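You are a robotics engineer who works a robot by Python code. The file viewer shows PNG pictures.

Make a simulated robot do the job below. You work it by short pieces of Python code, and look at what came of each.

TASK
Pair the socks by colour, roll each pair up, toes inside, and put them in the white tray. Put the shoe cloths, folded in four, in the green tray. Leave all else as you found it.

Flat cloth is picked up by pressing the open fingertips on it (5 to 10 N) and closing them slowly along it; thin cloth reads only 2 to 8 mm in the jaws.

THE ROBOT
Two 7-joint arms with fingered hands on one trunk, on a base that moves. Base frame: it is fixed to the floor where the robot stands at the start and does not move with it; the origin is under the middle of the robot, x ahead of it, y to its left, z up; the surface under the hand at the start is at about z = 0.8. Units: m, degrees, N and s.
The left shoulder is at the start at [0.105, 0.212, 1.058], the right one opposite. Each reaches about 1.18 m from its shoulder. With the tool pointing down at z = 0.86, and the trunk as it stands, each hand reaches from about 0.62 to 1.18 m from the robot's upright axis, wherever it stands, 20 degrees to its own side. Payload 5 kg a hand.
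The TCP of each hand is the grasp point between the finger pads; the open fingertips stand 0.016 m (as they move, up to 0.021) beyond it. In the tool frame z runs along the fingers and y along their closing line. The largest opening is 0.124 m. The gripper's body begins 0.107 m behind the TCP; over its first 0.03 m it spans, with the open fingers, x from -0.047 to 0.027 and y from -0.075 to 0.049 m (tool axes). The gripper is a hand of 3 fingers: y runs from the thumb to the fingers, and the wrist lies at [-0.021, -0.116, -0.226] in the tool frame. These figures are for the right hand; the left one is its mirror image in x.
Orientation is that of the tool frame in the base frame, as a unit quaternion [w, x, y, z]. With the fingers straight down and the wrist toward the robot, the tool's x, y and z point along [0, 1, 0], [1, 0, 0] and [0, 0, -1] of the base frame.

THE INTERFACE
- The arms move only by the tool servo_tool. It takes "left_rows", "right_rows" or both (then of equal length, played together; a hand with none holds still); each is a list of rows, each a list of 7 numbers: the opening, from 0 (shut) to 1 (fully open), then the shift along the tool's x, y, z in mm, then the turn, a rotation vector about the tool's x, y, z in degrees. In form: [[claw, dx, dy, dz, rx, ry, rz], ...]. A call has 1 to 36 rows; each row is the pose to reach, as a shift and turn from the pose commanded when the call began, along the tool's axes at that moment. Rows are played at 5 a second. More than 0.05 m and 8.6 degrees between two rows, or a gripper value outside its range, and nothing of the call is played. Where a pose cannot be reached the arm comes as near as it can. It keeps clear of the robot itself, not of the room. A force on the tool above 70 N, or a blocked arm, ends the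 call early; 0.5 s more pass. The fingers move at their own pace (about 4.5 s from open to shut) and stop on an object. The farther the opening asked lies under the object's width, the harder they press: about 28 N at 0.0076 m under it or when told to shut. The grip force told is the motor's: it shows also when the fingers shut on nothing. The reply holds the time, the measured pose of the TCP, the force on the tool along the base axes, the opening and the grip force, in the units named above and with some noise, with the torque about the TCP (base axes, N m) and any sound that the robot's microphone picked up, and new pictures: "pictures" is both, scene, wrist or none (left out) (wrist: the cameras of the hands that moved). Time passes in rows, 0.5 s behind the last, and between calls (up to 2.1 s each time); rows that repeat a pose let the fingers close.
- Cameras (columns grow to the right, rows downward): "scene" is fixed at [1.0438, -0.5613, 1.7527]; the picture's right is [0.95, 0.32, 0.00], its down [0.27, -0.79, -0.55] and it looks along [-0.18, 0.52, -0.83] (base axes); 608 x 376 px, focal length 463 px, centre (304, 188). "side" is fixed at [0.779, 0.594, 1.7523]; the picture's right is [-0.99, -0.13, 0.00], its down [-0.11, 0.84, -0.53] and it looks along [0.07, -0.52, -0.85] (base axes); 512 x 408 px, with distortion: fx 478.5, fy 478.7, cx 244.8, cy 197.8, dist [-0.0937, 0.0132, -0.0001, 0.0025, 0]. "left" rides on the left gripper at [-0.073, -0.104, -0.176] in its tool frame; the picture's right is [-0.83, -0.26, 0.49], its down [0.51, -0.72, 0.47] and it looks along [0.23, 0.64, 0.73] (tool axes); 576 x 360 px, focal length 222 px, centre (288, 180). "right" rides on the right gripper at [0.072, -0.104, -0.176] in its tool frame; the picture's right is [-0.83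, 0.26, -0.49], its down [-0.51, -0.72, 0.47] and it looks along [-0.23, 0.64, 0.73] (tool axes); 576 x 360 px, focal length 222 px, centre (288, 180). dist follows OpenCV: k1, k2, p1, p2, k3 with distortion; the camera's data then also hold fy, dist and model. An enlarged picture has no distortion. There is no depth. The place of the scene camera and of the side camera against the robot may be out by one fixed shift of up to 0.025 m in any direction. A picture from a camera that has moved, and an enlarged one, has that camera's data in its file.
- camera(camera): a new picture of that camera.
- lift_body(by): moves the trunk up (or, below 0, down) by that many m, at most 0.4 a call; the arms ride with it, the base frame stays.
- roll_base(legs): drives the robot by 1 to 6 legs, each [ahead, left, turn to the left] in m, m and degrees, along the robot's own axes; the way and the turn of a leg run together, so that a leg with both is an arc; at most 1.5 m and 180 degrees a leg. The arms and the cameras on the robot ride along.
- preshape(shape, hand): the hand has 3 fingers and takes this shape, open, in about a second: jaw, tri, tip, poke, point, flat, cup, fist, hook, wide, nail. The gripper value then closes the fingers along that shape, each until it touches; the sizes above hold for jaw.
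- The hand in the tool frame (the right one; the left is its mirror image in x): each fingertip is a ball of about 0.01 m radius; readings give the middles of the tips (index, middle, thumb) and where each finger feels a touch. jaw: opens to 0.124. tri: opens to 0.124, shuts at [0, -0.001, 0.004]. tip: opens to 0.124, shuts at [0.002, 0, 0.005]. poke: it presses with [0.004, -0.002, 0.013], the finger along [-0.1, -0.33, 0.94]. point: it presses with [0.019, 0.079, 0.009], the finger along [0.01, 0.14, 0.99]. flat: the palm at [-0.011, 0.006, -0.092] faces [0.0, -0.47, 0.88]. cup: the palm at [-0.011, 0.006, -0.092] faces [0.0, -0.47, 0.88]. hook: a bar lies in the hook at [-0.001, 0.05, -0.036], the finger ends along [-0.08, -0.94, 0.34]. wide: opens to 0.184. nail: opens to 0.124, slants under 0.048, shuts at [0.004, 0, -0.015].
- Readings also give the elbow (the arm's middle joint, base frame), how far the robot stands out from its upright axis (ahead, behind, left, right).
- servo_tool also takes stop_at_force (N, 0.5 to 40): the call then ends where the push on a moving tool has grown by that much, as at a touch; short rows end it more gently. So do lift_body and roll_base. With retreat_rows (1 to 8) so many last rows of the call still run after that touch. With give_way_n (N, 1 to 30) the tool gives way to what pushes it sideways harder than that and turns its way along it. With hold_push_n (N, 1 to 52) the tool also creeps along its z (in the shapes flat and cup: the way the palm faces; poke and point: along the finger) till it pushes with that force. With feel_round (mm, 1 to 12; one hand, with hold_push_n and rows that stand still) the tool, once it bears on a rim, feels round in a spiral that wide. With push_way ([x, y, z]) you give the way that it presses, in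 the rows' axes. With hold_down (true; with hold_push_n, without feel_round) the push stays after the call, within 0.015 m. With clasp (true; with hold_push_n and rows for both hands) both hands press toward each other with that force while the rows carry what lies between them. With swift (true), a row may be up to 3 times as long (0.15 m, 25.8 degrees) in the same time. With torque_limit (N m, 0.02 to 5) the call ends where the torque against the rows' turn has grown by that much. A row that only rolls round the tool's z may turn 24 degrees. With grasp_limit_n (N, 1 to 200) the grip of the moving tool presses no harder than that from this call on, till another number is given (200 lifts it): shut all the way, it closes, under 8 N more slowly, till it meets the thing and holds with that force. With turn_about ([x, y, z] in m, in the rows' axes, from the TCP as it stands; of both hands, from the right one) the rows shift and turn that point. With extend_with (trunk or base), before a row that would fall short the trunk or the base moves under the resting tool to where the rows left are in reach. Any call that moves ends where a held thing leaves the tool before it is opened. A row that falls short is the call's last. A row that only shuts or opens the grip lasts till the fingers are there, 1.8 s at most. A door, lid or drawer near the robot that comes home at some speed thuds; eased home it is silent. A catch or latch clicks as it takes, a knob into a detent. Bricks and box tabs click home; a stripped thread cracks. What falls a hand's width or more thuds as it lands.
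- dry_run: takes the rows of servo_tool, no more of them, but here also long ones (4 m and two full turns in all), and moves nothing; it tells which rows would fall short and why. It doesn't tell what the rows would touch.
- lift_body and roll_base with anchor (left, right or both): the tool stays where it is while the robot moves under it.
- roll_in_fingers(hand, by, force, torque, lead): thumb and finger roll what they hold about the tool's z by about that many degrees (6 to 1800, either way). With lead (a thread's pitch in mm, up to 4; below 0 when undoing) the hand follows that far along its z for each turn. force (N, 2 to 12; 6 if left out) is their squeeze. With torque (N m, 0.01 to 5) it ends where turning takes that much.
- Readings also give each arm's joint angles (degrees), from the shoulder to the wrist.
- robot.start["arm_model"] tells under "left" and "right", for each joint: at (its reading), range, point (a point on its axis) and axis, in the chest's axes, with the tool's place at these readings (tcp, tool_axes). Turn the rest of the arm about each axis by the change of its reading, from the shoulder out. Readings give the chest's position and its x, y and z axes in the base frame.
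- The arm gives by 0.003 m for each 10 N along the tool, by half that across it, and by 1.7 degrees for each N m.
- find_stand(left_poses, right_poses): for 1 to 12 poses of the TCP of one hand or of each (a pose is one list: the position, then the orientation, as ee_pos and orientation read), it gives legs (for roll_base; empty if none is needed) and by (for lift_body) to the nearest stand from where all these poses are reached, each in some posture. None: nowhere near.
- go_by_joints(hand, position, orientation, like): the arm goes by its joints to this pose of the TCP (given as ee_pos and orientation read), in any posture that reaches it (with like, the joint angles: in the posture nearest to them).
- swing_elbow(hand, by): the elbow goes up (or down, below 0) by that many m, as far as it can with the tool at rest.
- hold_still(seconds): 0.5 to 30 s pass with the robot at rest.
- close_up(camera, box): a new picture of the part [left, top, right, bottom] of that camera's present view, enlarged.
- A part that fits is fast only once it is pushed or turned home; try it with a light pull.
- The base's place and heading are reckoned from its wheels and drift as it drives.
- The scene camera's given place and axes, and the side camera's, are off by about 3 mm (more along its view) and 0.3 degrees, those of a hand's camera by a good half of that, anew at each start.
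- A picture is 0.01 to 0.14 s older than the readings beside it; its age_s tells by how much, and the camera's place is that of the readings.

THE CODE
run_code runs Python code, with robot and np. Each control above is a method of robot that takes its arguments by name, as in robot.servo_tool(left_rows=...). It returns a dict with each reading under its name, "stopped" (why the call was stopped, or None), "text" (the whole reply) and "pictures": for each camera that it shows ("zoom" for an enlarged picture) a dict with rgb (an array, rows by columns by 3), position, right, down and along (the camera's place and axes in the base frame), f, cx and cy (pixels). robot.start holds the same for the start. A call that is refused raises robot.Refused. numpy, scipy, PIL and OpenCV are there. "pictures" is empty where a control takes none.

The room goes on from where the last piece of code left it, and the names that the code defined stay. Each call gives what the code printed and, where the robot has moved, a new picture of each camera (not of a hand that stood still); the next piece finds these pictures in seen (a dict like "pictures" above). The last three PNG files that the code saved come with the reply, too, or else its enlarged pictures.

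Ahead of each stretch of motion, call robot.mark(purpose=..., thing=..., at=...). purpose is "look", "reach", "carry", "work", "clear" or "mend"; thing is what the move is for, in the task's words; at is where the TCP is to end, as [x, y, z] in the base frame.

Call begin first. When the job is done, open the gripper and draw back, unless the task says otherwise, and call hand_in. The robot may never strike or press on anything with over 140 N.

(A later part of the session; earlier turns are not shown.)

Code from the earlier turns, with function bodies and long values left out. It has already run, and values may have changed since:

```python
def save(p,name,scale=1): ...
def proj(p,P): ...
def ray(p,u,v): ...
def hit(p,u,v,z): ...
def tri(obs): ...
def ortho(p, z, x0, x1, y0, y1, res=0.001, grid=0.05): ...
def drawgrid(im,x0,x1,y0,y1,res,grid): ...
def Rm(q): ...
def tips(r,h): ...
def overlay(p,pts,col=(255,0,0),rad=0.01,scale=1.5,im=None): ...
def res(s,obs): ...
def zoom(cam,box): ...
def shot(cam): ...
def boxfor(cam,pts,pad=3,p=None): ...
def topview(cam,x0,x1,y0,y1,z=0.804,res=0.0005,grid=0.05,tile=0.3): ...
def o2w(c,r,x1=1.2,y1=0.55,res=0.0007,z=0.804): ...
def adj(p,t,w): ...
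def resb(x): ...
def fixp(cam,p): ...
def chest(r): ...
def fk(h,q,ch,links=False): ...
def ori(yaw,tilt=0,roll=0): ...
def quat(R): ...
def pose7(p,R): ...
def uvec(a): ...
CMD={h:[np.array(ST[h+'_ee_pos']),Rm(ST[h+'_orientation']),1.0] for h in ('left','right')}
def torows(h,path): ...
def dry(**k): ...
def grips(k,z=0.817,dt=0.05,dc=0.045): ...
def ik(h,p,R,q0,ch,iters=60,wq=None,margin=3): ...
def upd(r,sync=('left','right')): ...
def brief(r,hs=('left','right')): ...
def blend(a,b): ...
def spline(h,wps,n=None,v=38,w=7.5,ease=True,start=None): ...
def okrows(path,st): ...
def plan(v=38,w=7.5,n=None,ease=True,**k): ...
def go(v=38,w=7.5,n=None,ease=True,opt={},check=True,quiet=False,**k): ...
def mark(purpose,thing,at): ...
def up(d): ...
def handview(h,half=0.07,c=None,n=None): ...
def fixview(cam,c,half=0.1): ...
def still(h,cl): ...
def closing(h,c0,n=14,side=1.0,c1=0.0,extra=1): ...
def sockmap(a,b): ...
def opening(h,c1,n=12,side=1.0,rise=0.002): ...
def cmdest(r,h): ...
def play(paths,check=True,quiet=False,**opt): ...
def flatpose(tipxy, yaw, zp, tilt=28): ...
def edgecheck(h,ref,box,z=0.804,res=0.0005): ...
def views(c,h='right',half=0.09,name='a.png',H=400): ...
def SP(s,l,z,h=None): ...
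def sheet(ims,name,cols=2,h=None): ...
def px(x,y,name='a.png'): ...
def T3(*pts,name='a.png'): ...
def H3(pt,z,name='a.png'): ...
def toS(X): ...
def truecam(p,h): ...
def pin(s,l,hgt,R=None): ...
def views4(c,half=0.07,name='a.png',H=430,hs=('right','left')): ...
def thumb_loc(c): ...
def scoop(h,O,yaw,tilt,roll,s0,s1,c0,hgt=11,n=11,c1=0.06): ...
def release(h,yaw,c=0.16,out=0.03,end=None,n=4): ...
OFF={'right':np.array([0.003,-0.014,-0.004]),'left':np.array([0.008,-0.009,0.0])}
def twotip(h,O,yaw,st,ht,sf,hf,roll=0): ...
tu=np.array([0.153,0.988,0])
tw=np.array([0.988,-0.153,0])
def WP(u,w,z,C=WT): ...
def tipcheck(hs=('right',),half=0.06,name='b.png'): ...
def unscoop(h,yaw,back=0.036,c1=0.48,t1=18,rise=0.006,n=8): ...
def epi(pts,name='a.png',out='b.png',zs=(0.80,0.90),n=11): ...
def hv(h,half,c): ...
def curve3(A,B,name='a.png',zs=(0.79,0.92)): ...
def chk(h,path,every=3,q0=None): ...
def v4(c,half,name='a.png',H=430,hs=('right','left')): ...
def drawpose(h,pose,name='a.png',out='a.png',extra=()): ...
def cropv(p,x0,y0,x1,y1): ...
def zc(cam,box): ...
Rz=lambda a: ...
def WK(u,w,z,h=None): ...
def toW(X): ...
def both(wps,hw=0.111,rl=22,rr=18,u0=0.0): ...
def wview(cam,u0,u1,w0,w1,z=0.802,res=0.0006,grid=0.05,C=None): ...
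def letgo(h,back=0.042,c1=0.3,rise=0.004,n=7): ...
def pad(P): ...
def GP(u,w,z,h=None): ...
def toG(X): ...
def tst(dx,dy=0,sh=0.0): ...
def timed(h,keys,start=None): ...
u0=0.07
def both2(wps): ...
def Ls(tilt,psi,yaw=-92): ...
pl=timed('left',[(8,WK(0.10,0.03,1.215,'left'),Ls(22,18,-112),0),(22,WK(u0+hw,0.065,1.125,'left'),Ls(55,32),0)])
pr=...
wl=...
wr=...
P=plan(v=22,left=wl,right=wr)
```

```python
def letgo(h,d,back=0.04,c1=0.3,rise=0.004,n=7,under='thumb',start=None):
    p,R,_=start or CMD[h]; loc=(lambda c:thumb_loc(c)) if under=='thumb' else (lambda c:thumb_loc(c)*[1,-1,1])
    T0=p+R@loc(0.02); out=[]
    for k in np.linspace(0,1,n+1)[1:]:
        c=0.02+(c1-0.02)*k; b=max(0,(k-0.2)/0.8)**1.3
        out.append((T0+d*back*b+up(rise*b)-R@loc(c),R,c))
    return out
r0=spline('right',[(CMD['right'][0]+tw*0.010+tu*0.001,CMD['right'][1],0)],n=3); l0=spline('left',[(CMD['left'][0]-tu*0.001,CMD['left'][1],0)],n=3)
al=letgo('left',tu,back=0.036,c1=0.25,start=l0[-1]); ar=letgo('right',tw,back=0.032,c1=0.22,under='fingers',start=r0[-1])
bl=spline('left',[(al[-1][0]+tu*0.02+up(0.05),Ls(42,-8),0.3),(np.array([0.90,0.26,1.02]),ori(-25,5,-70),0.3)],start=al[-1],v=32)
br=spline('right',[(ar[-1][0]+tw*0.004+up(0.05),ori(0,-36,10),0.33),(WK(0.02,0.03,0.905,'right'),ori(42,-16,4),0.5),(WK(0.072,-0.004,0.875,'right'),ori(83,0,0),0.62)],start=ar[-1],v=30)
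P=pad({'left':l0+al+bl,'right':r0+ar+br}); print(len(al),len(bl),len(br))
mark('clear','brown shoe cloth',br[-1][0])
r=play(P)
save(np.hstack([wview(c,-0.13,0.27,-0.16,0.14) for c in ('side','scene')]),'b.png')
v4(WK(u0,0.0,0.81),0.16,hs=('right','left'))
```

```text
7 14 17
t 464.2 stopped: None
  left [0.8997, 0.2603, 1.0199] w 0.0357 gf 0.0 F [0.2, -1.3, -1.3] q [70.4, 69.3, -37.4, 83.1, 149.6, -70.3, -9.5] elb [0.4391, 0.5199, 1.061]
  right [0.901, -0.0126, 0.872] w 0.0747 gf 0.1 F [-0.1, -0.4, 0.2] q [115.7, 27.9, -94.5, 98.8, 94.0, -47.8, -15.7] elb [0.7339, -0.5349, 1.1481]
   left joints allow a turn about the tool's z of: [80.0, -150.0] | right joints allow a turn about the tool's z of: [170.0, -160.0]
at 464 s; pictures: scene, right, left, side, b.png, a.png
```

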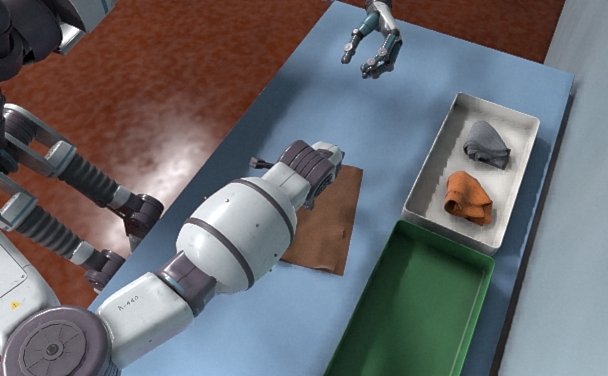

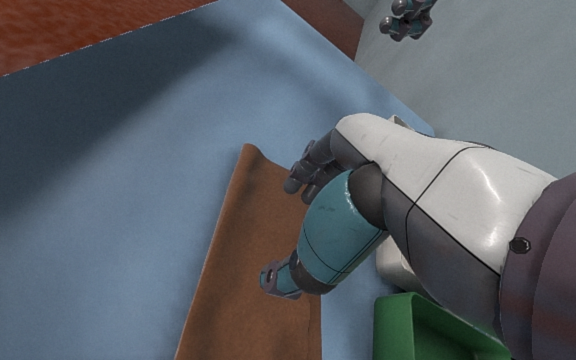

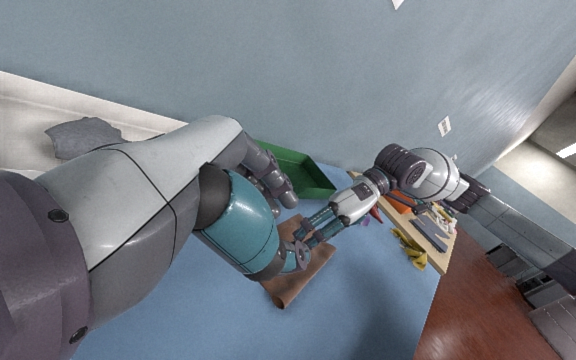

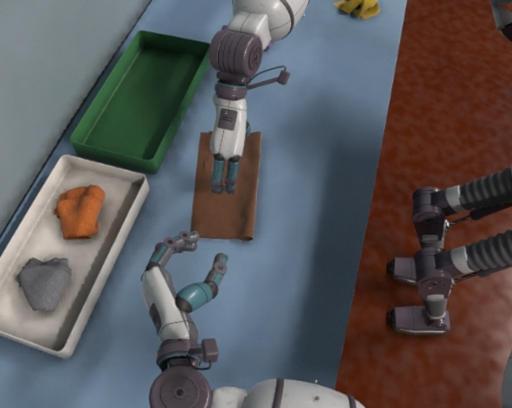

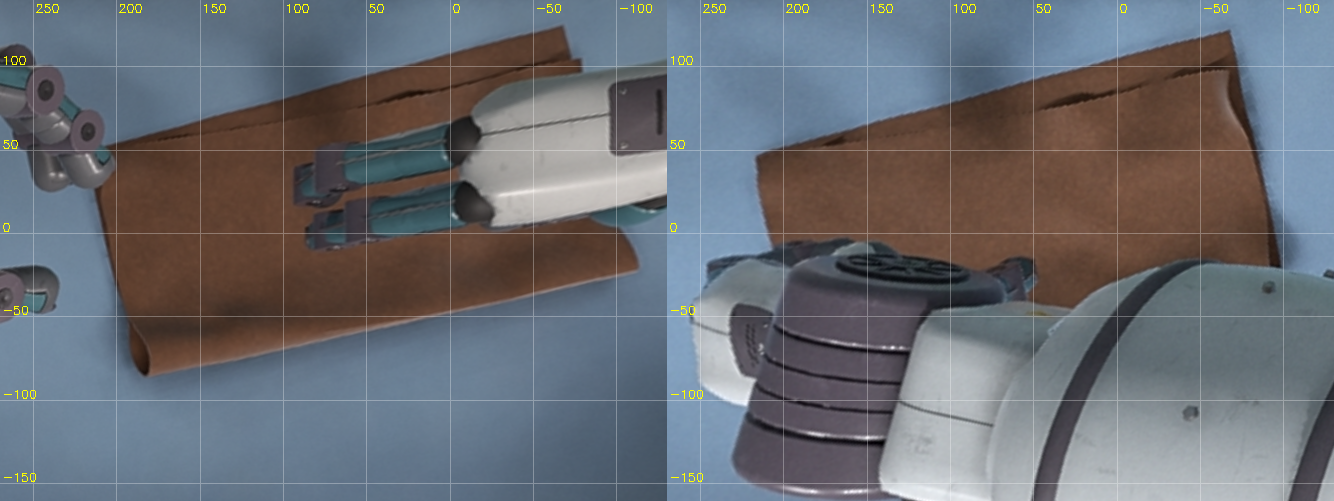

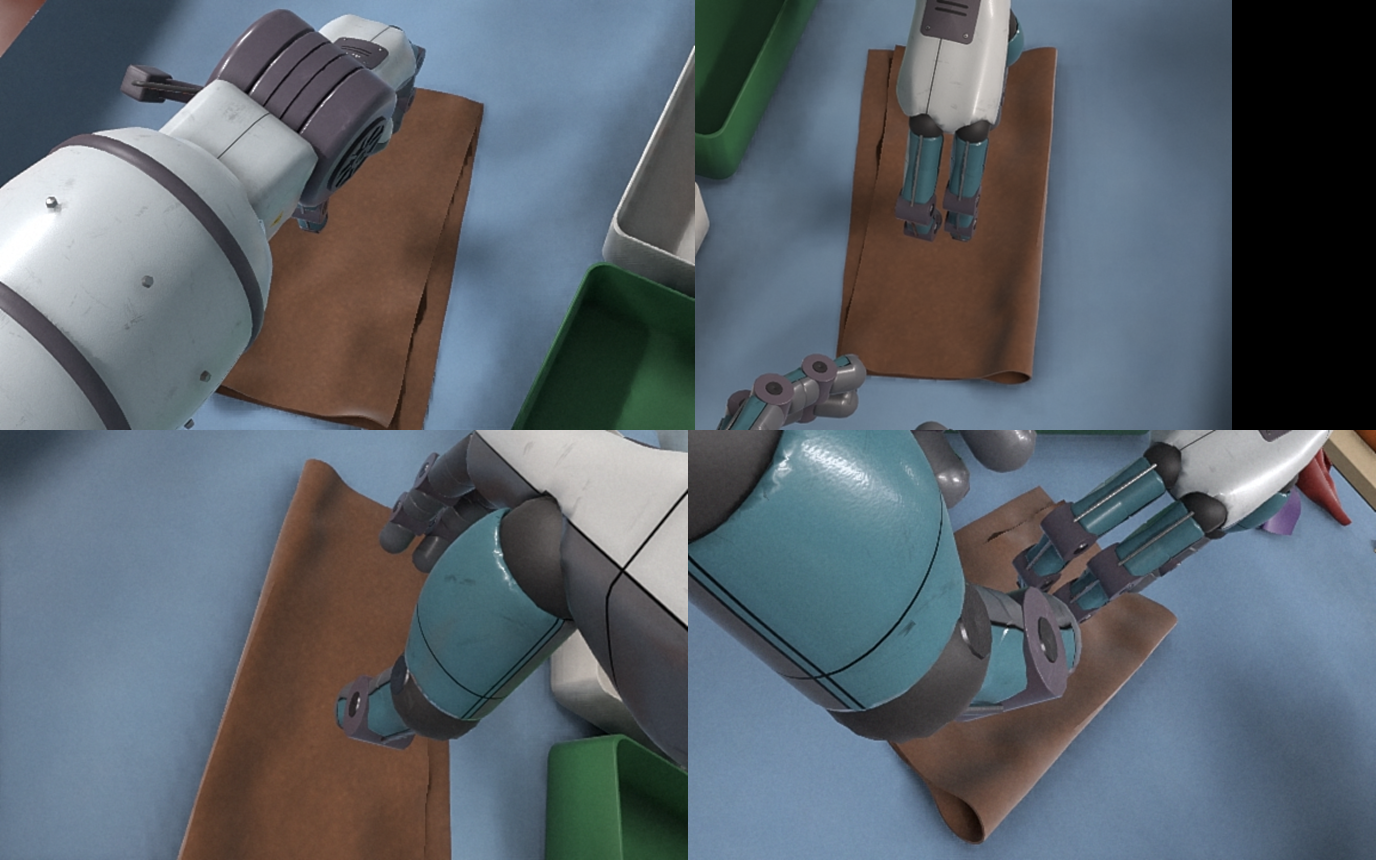

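```python
fy=uvec(94.3); Rg=ori(94.3,0,0); Pg=WK(0.0615,0.0215,0.822,'right')+fy*0.004
mark('reach','brown shoe cloth',Pg-up(0.008))
r=go(v=20,right=[(Pg+up(0.02),Rg,0.62),(Pg,Rg,0.62)],quiet=True)
r=play({'right':still('right',[0.62]*3)+closing('right',0.62,17,side=0)},check=False,hold_push_n=6)
print(toW(CMD['right'][0]-OFF['right']))
save(np.hstack([wview(c,-0.13,0.27,-0.16,0.14) for c in ('side','scene')]),'b.png')
v4(WK(0.06,0.02,0.815),0.12,hs=('right','left'))
```

```text
t 474.3 stopped: None
  right [0.9236, -0.0221, 0.8106] w 0.0099 gf 27.6 F [0.0, -0.5, 5.6] q [108.7, 25.5, -91.8, 89.1, 102.0, -51.8, -39.0] elb [0.7341, -0.5161, 1.0959]
   left_mean force: [-0.09, -1.49, -0.87] | right_mean force: [-0.06, -0.47, 5.4] | right joints allow a turn about the tool's z of: [190.0, -140.0]
[65.8 19.8 11.9]
at 474 s; pictures: scene, right, side, b.png, a.png
```

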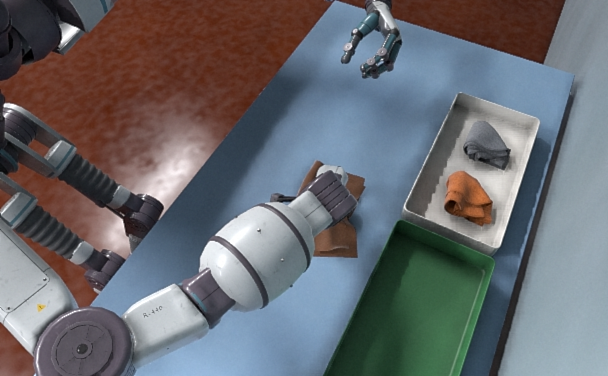

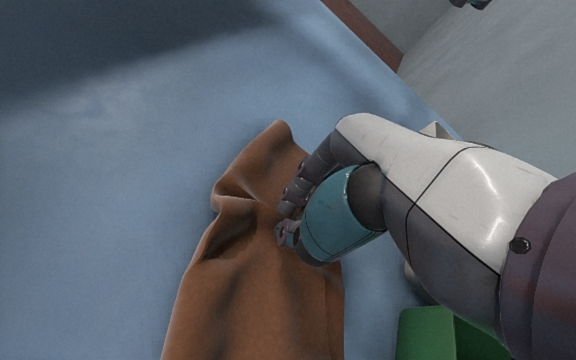

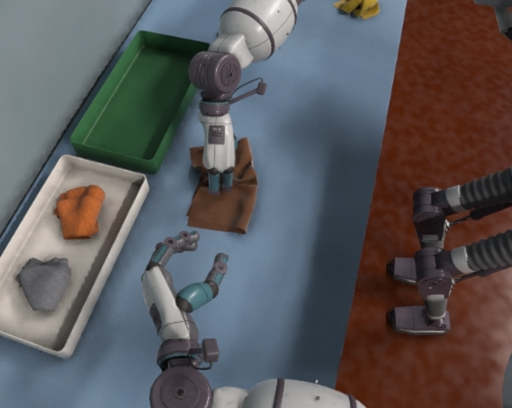

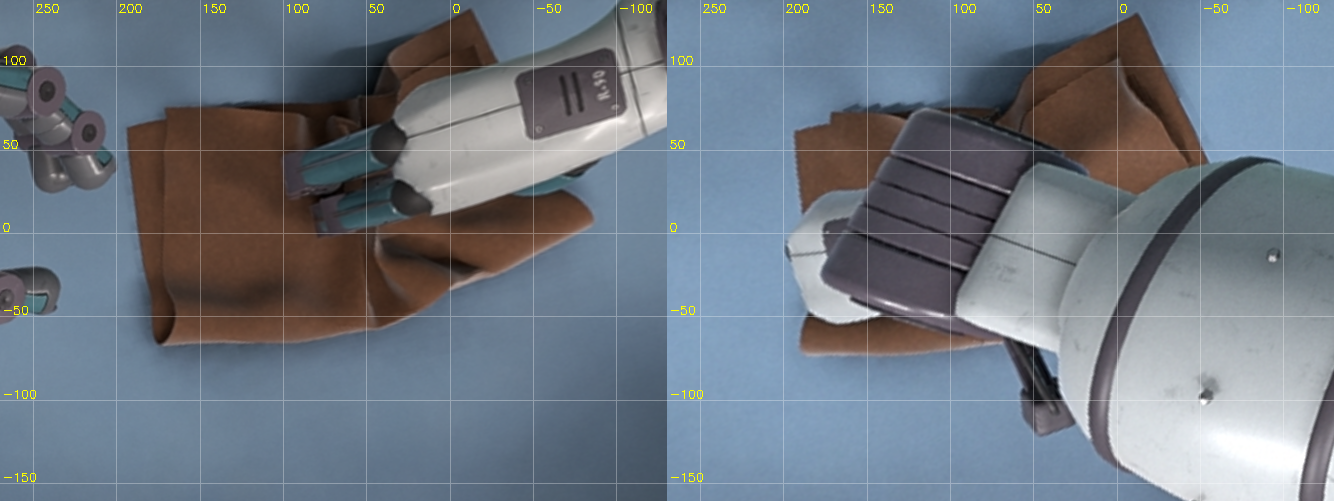

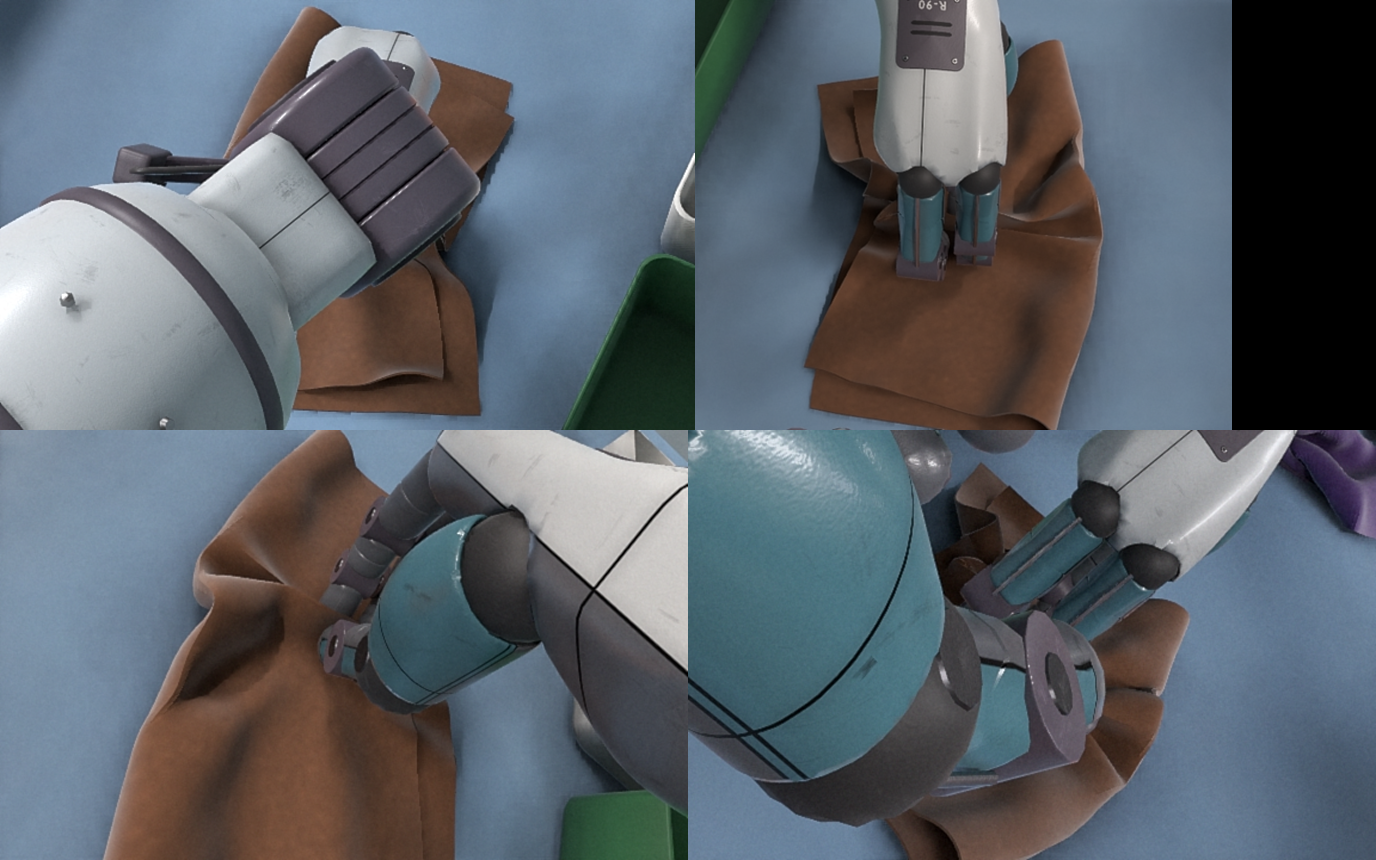

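```python
mark('mend','brown shoe cloth',CMD['right'][0])
r=play({'right':still('right',list(np.linspace(0.08,0.64,16))+[0.64])},check=False,hold_push_n=5)
save(np.hstack([wview(c,-0.13,0.27,-0.16,0.14) for c in ('side','scene')]),'b.png')
v4(WK(0.06,0.02,0.815),0.14,hs=('right','left'))
```

```text
t 478.6 stopped: None
  right [0.9238, -0.0226, 0.8116] w 0.0772 gf 10.5 F [0.3, -0.7, 5.4] q [108.8, 25.5, -91.8, 89.1, 101.7, -52.0, -38.7] elb [0.7341, -0.5159, 1.097]
   left_mean force: [-0.12, -1.46, -0.88] | right_mean force: [0.18, -0.38, 5.08] | right joints allow a turn about the tool's z of: [190.0, -140.0]
at 479 s; pictures: scene, right, side, b.png, a.png
```

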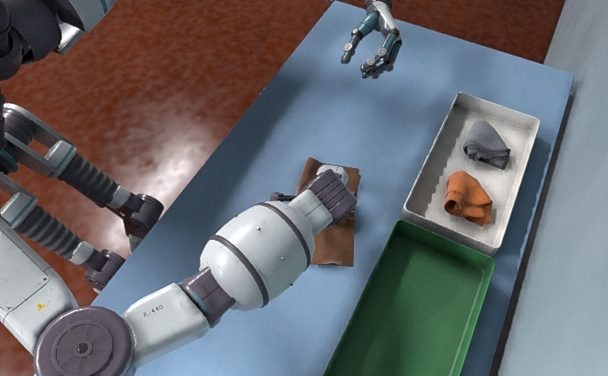

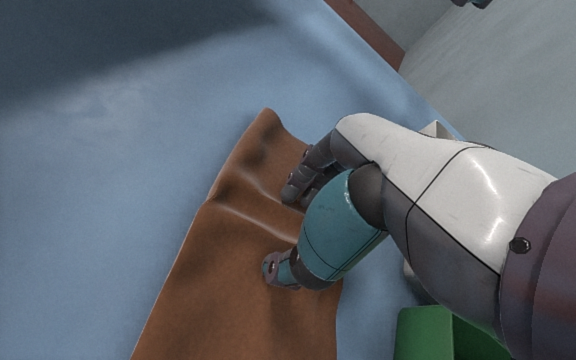

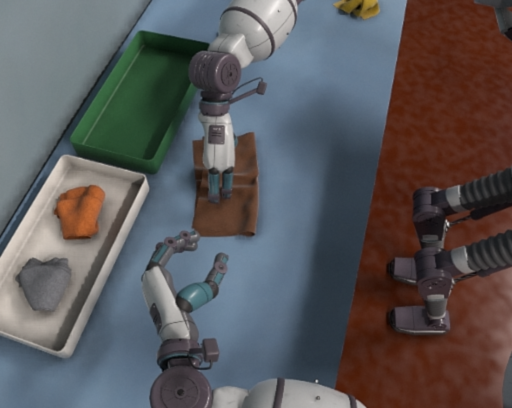

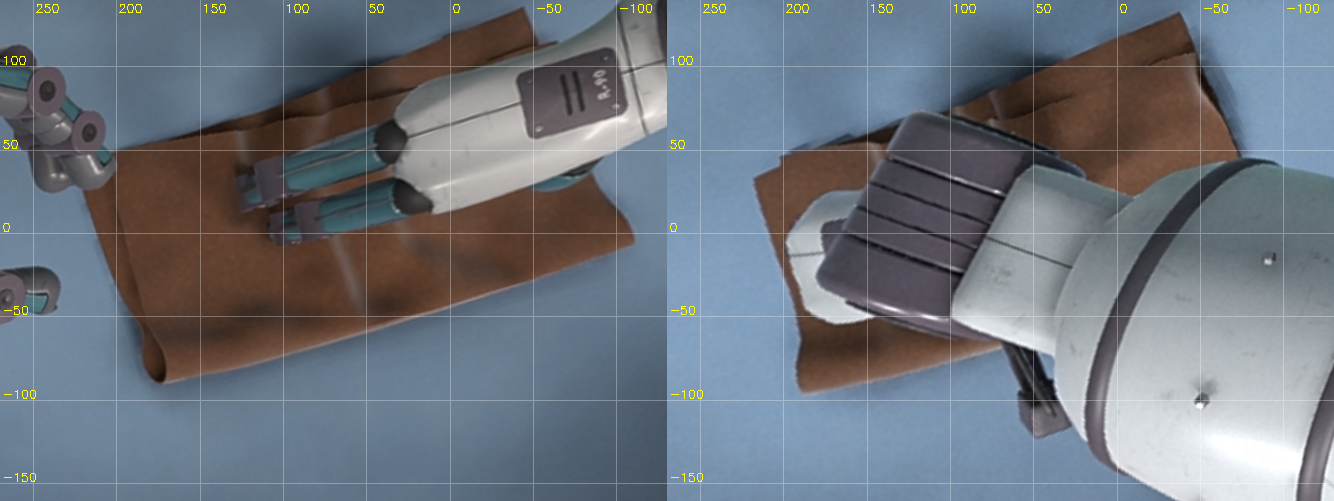

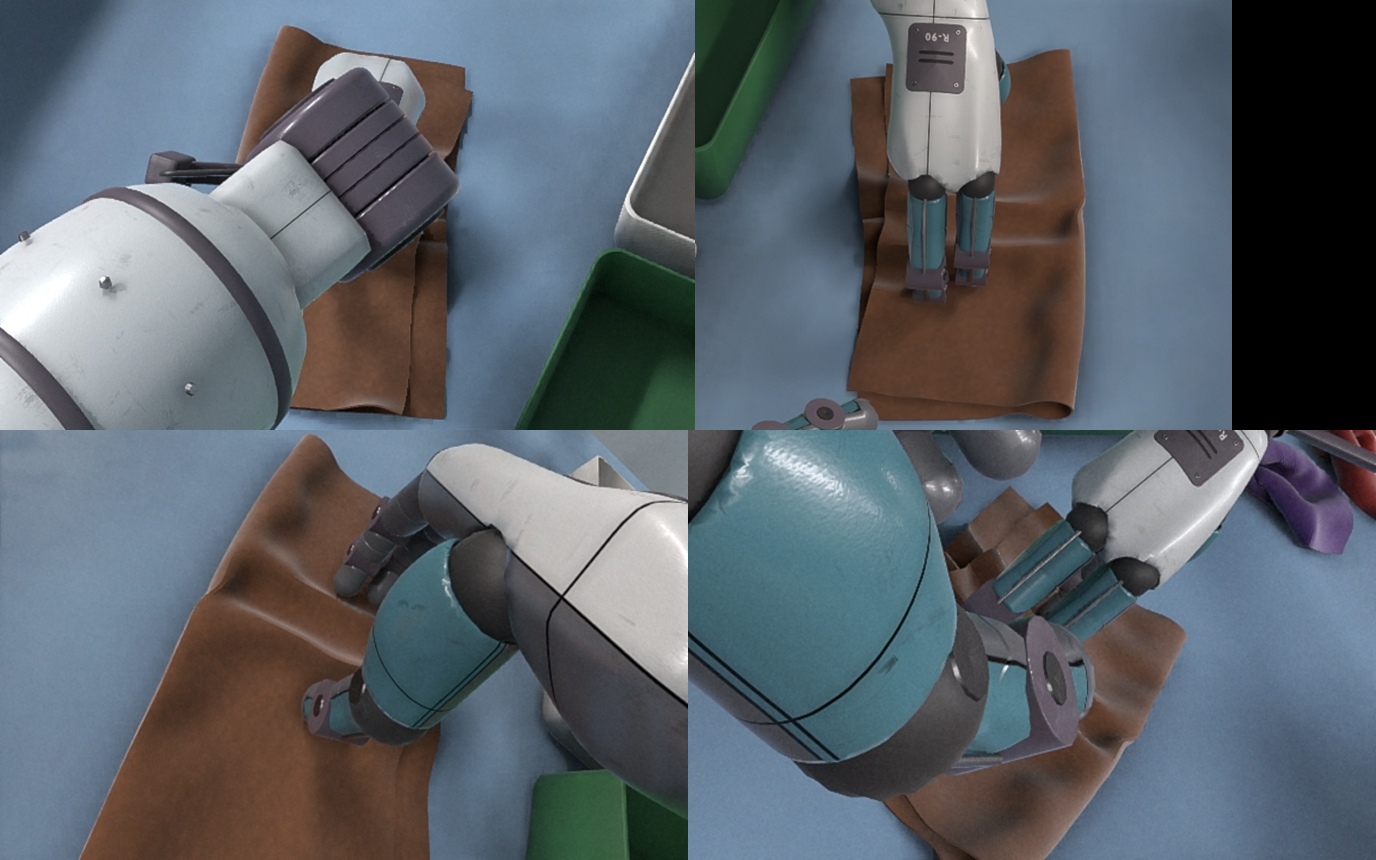

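```python
r=play({'right':still('right',list(np.linspace(0.68,0.86,6))+[0.86])},check=False,hold_push_n=4)
save(np.hstack([wview(c,-0.13,0.27,-0.16,0.14) for c in ('side','scene')]),'b.png')
v4(WK(0.06,0.02,0.815),0.14,hs=('right','left'))
```

```text
t 483.1 stopped: None
  right [0.9237, -0.0229, 0.8121] w 0.1057 gf 7.9 F [0.0, -1.3, 6.2] q [108.8, 25.5, -91.8, 89.1, 101.6, -52.2, -38.6] elb [0.7341, -0.5159, 1.097]
   left_mean force: [-0.11, -1.43, -0.87] | right_mean force: [0.03, -0.69, 4.27] | right joints allow a turn about the tool's z of: [190.0, -140.0]
at 483 s; pictures: scene, right, side, b.png, a.png
```

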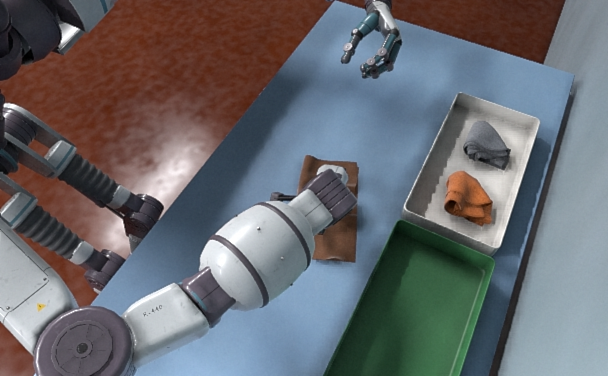

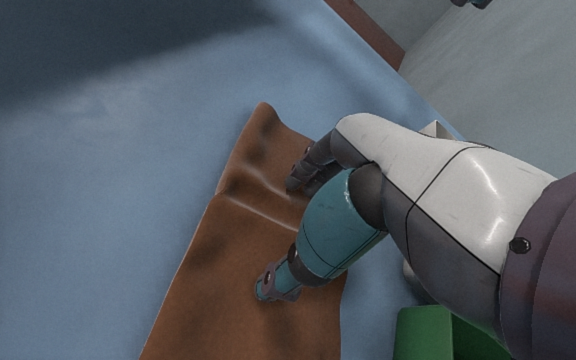

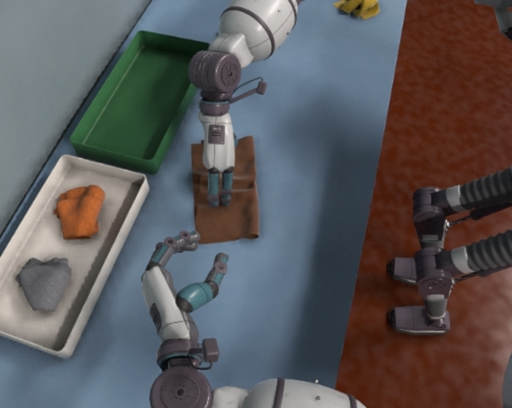

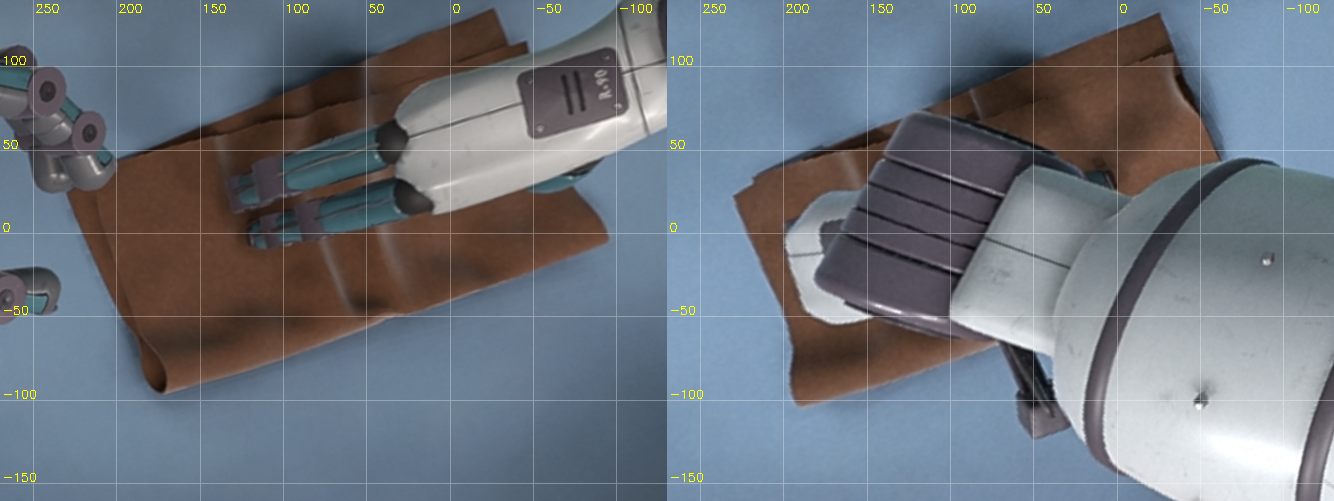

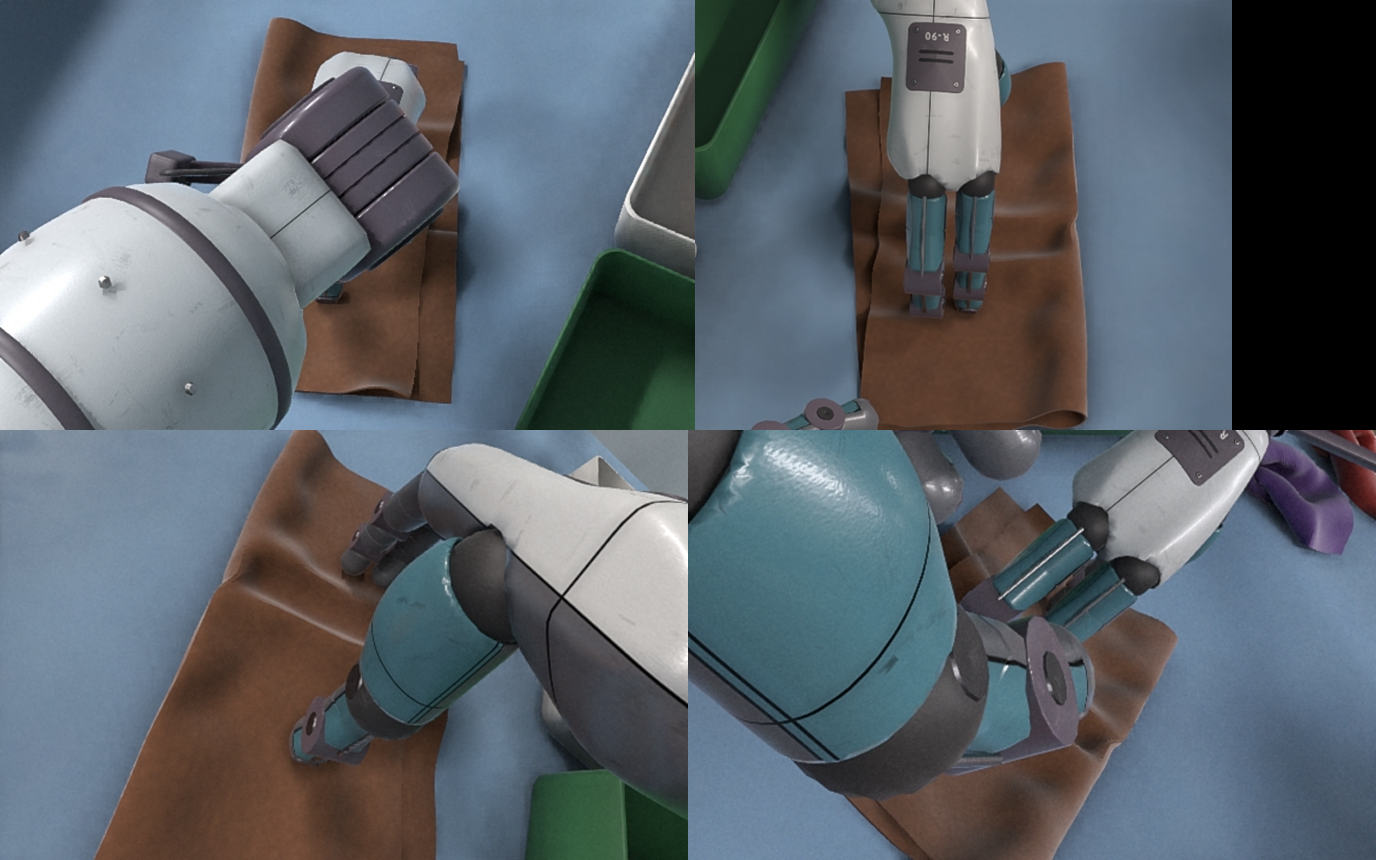

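```python
fy=uvec(100); E=WK(-0.057,0.060,0.8)
Rg=ori(100,4,0)
mark('reach','brown shoe cloth',E+fy*0.035+up(0.012))
p0=CMD['right'][0].copy()
r=go(v=20,right=[(p0+up(0.03),CMD['right'][1],0.8),(E+fy*0.03+up(0.062)+OFF['right'],Rg,0.32)])
save(np.hstack([wview(c,-0.15,0.25,-0.13,0.17) for c in ('side','scene')]),'b.png')
save(np.hstack([wview(c,-0.15,0.25,-0.13,0.17) for c in ('right','left')]),'c.png')
v4(E+up(0.01),0.1,hs=('right','left'))
```

```text
t 486.2 stopped: None
  right [0.9397, -0.1193, 0.8587] w 0.0418 gf 0.9 F [0.0, -0.6, -0.3] q [108.0, 34.6, -85.3, 89.7, 112.0, -60.2, -54.7] elb [0.7009, -0.5851, 1.102]
   right joints allow a turn about the tool's z of: [200.0, -130.0]
at 486 s; pictures: scene, right, side, b.png, c.png, a.png
```

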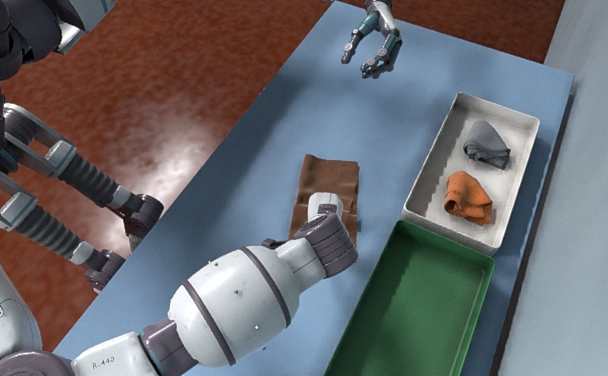

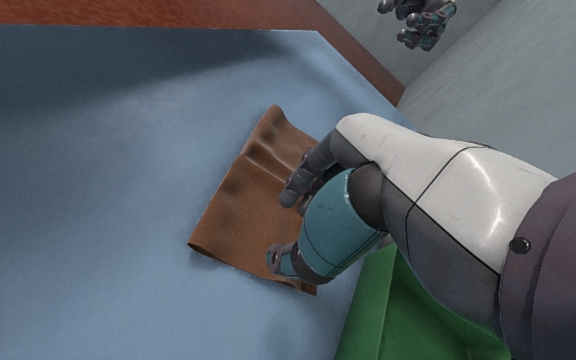

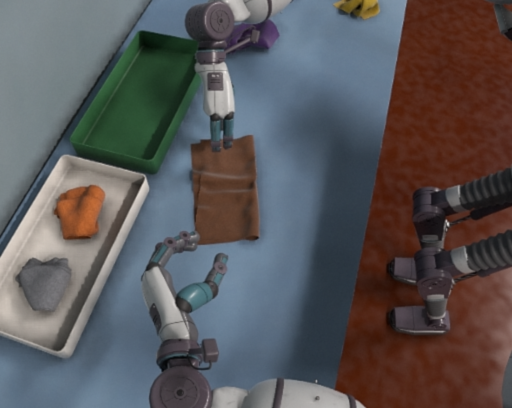

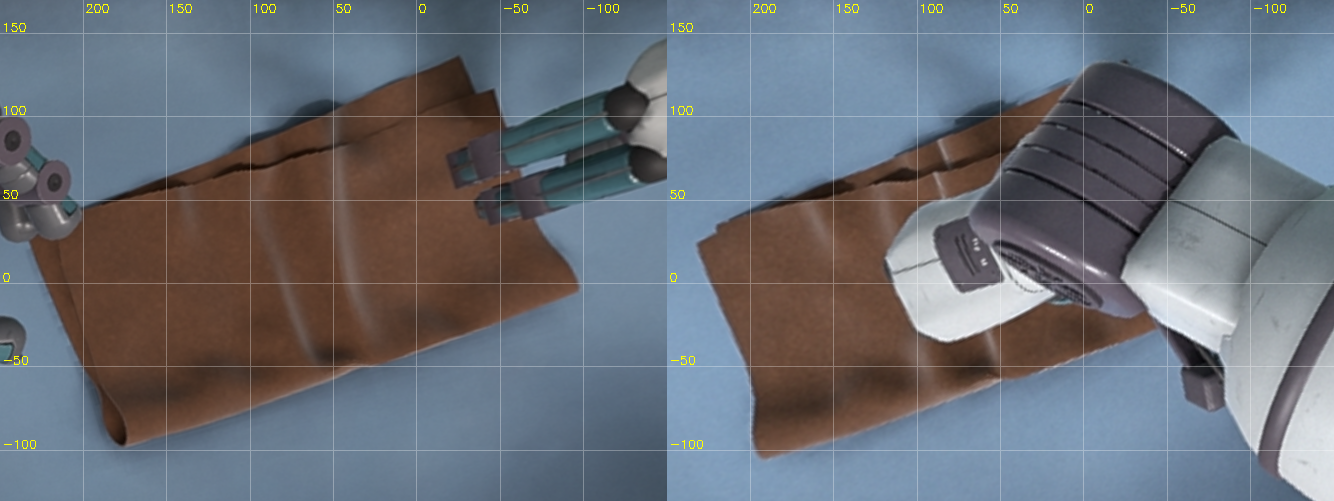

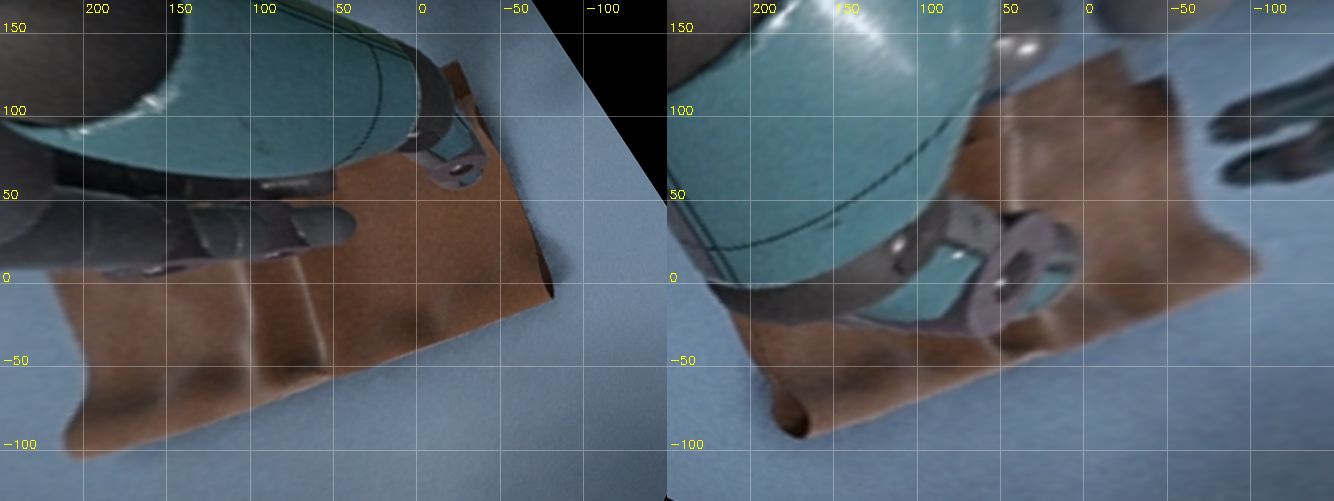

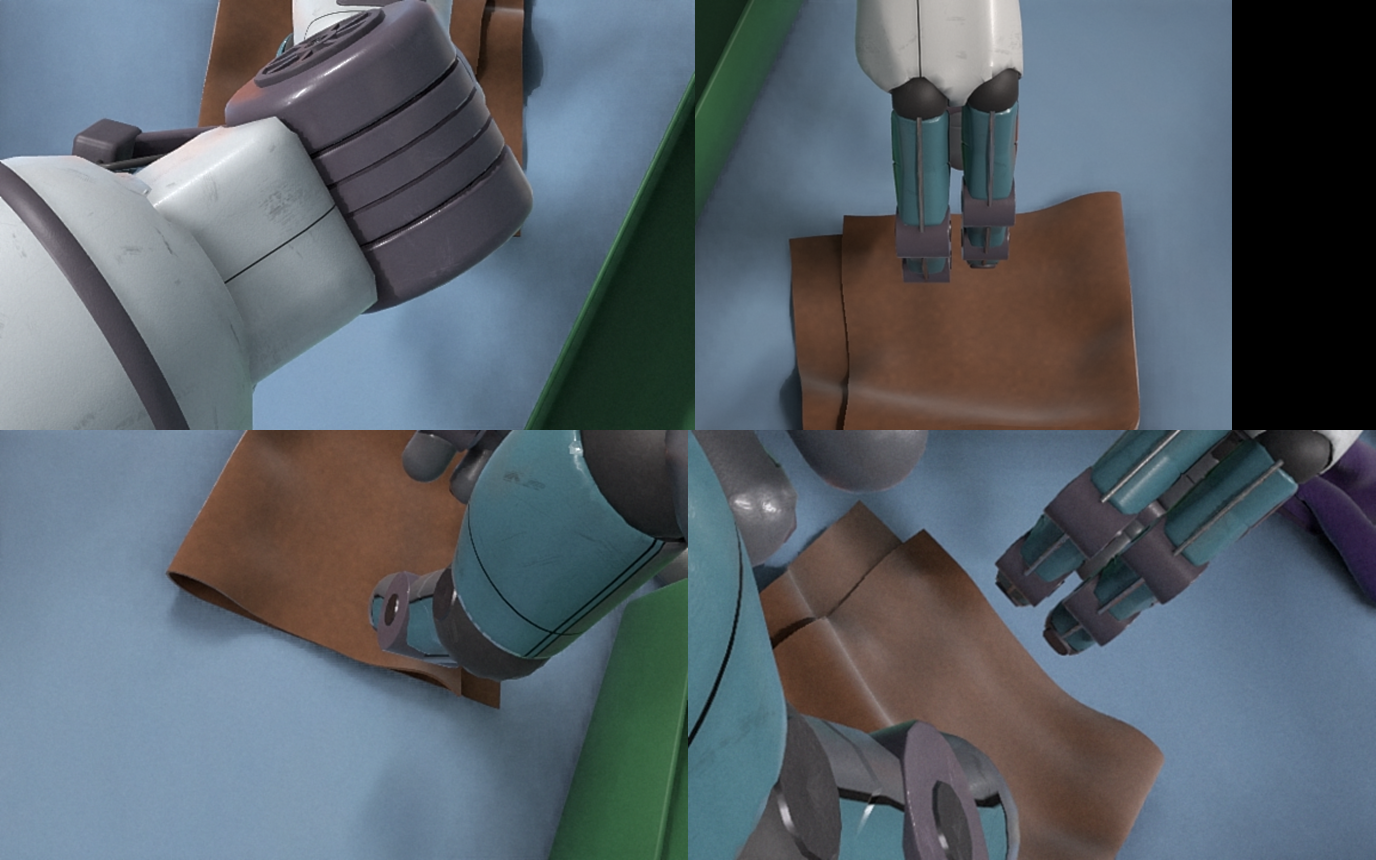

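```python
E=WK(-0.057,0.056,0.8); fy=uvec(100); Rg=ori(100,2,0)
Pg=E+fy*0.038+OFF['right']; Pg[2]=0.819
r=go(v=20,right=[(Pg,Rg,0.30)],quiet=True)
r=play({'right':still('right',[0.30]*3)+closing('right',0.30,10,side=1)},check=False,hold_push_n=6)
print(toW(CMD['right'][0]-OFF['right']))
save(np.hstack([wview(c,-0.15,0.25,-0.13,0.17) for c in ('side','right')]),'b.png')
v4(E+fy*0.04+up(0.01),0.09,hs=('right','left'))
```

```text
t 491.4 stopped: None
  right [0.9306, -0.0958, 0.8114] w 0.0025 gf 27.9 F [-1.4, -0.8, 7.5] q [105.9, 32.0, -87.6, 89.1, 108.0, -57.3, -53.1] elb [0.7078, -0.5659, 1.082]
   left_mean force: [-0.12, -1.45, -1.05] | right_mean force: [-1.04, -1.04, 7.2] | right joints allow a turn about the tool's z of: [200.0, -140.0]
[-5.9 38.1 12.1]
at 492 s; pictures: scene, right, side, b.png, a.png
```

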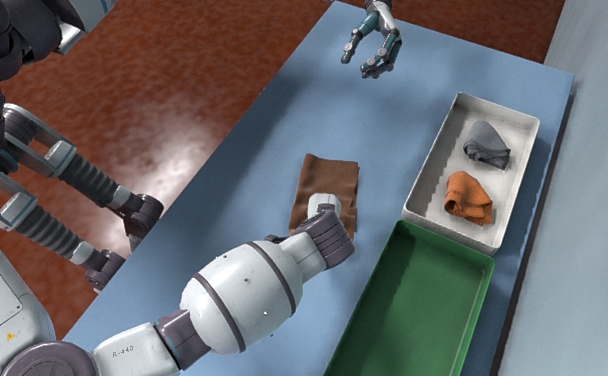

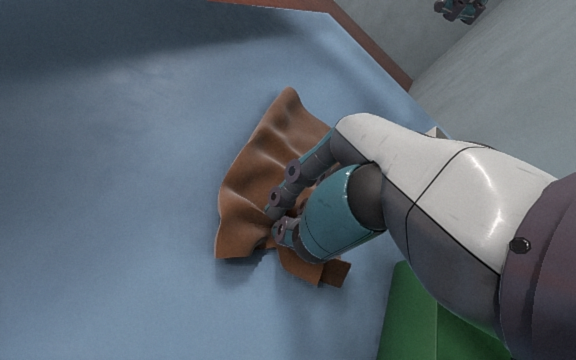

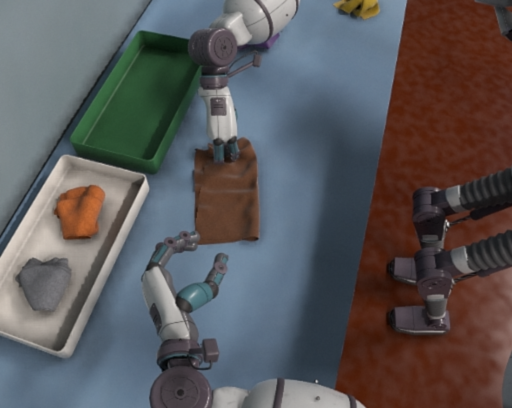

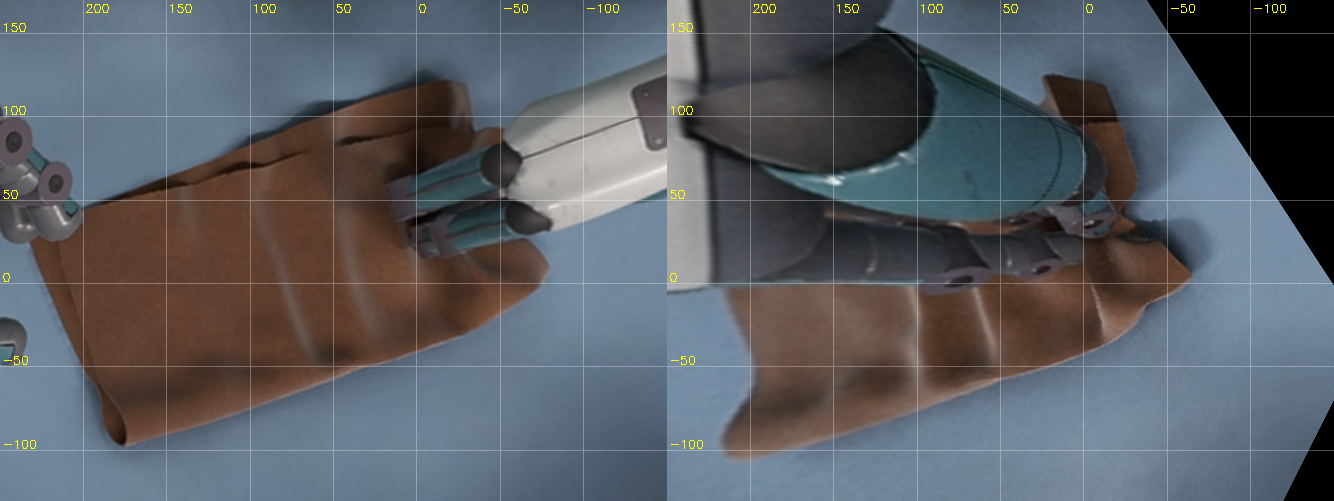

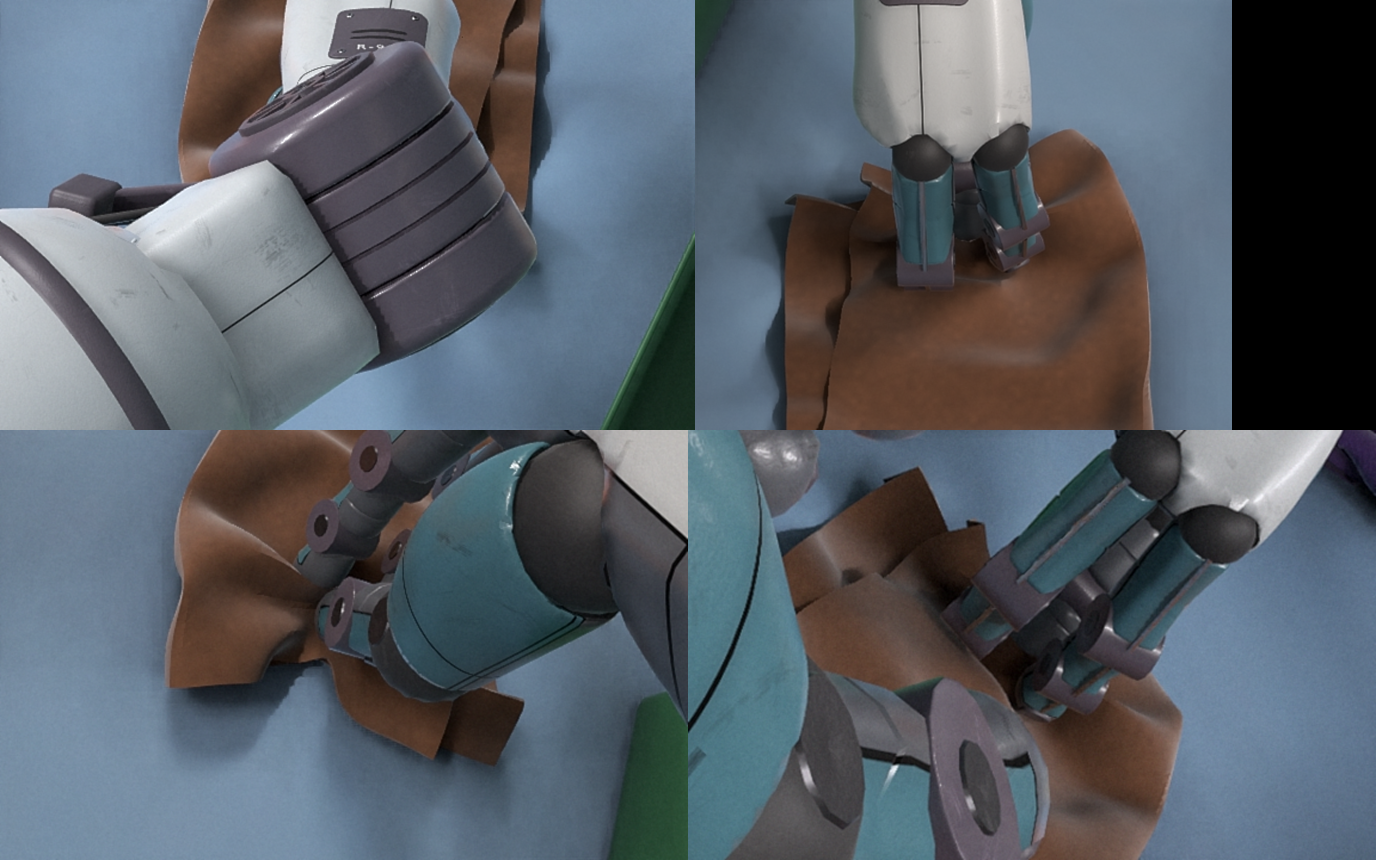

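```python
def FP(s,z,l=0,h='right'): return np.array([E[0],E[1],z])+fy*s/1000+np.array([-fy[1],fy[0],0])*l/1000+OFF[h]
wr=[(FP(62,0.84),ori(100,0),0),(FP(92,0.872),ori(100,-12),0),(FP(140,0.884),ori(100,-28),0),(FP(180,0.868),ori(100,-42),0)]
P=plan(v=18,right=wr); chk('right',P['right'],4)
mark('work','brown shoe cloth',FP(206,0.835))
r=play(P)
v4(FP(190,0.82),0.12,hs=('right','left'))
```

```text
0 [ 0.931 -0.095  0.813] [106.  32. -88.  89. 108. -58. -53.] err 0.0 0.0 elb [ 0.71 -0.56  1.08] wr [ 0.973 -0.212  1.035]
4 [ 0.926 -0.064  0.865] [115.  26. -92.  90. 102. -64. -40.] err 0.0 0.0 elb [ 0.74 -0.52  1.15] wr [ 0.96  -0.135  1.108]
8 [0.914 0.001 0.879] [ 123.    9. -100.   83.   96.  -76.  -27.] err 0.0 0.0 elb [ 0.77 -0.38  1.2 ] wr [0.931 0.026 1.132]
11 [0.909 0.028 0.865] [ 124.    0. -104.   77.   94.  -81.  -24.] err 0.1 0.0 elb [ 0.77 -0.31  1.21] wr [0.919 0.096 1.11 ]
t 495.2 stopped: None
  right [0.9094, 0.027, 0.8649] w 0.0 gf 28.1 F [0.5, -0.7, -0.3] q [123.8, 0.6, -104.3, 77.0, 94.3, -81.3, -24.4] elb [0.7751, -0.313, 1.206]
   right joints allow a turn about the tool's z of: [140.0, -70.0]
at 495 s; pictures: scene, right, side, a.png
```

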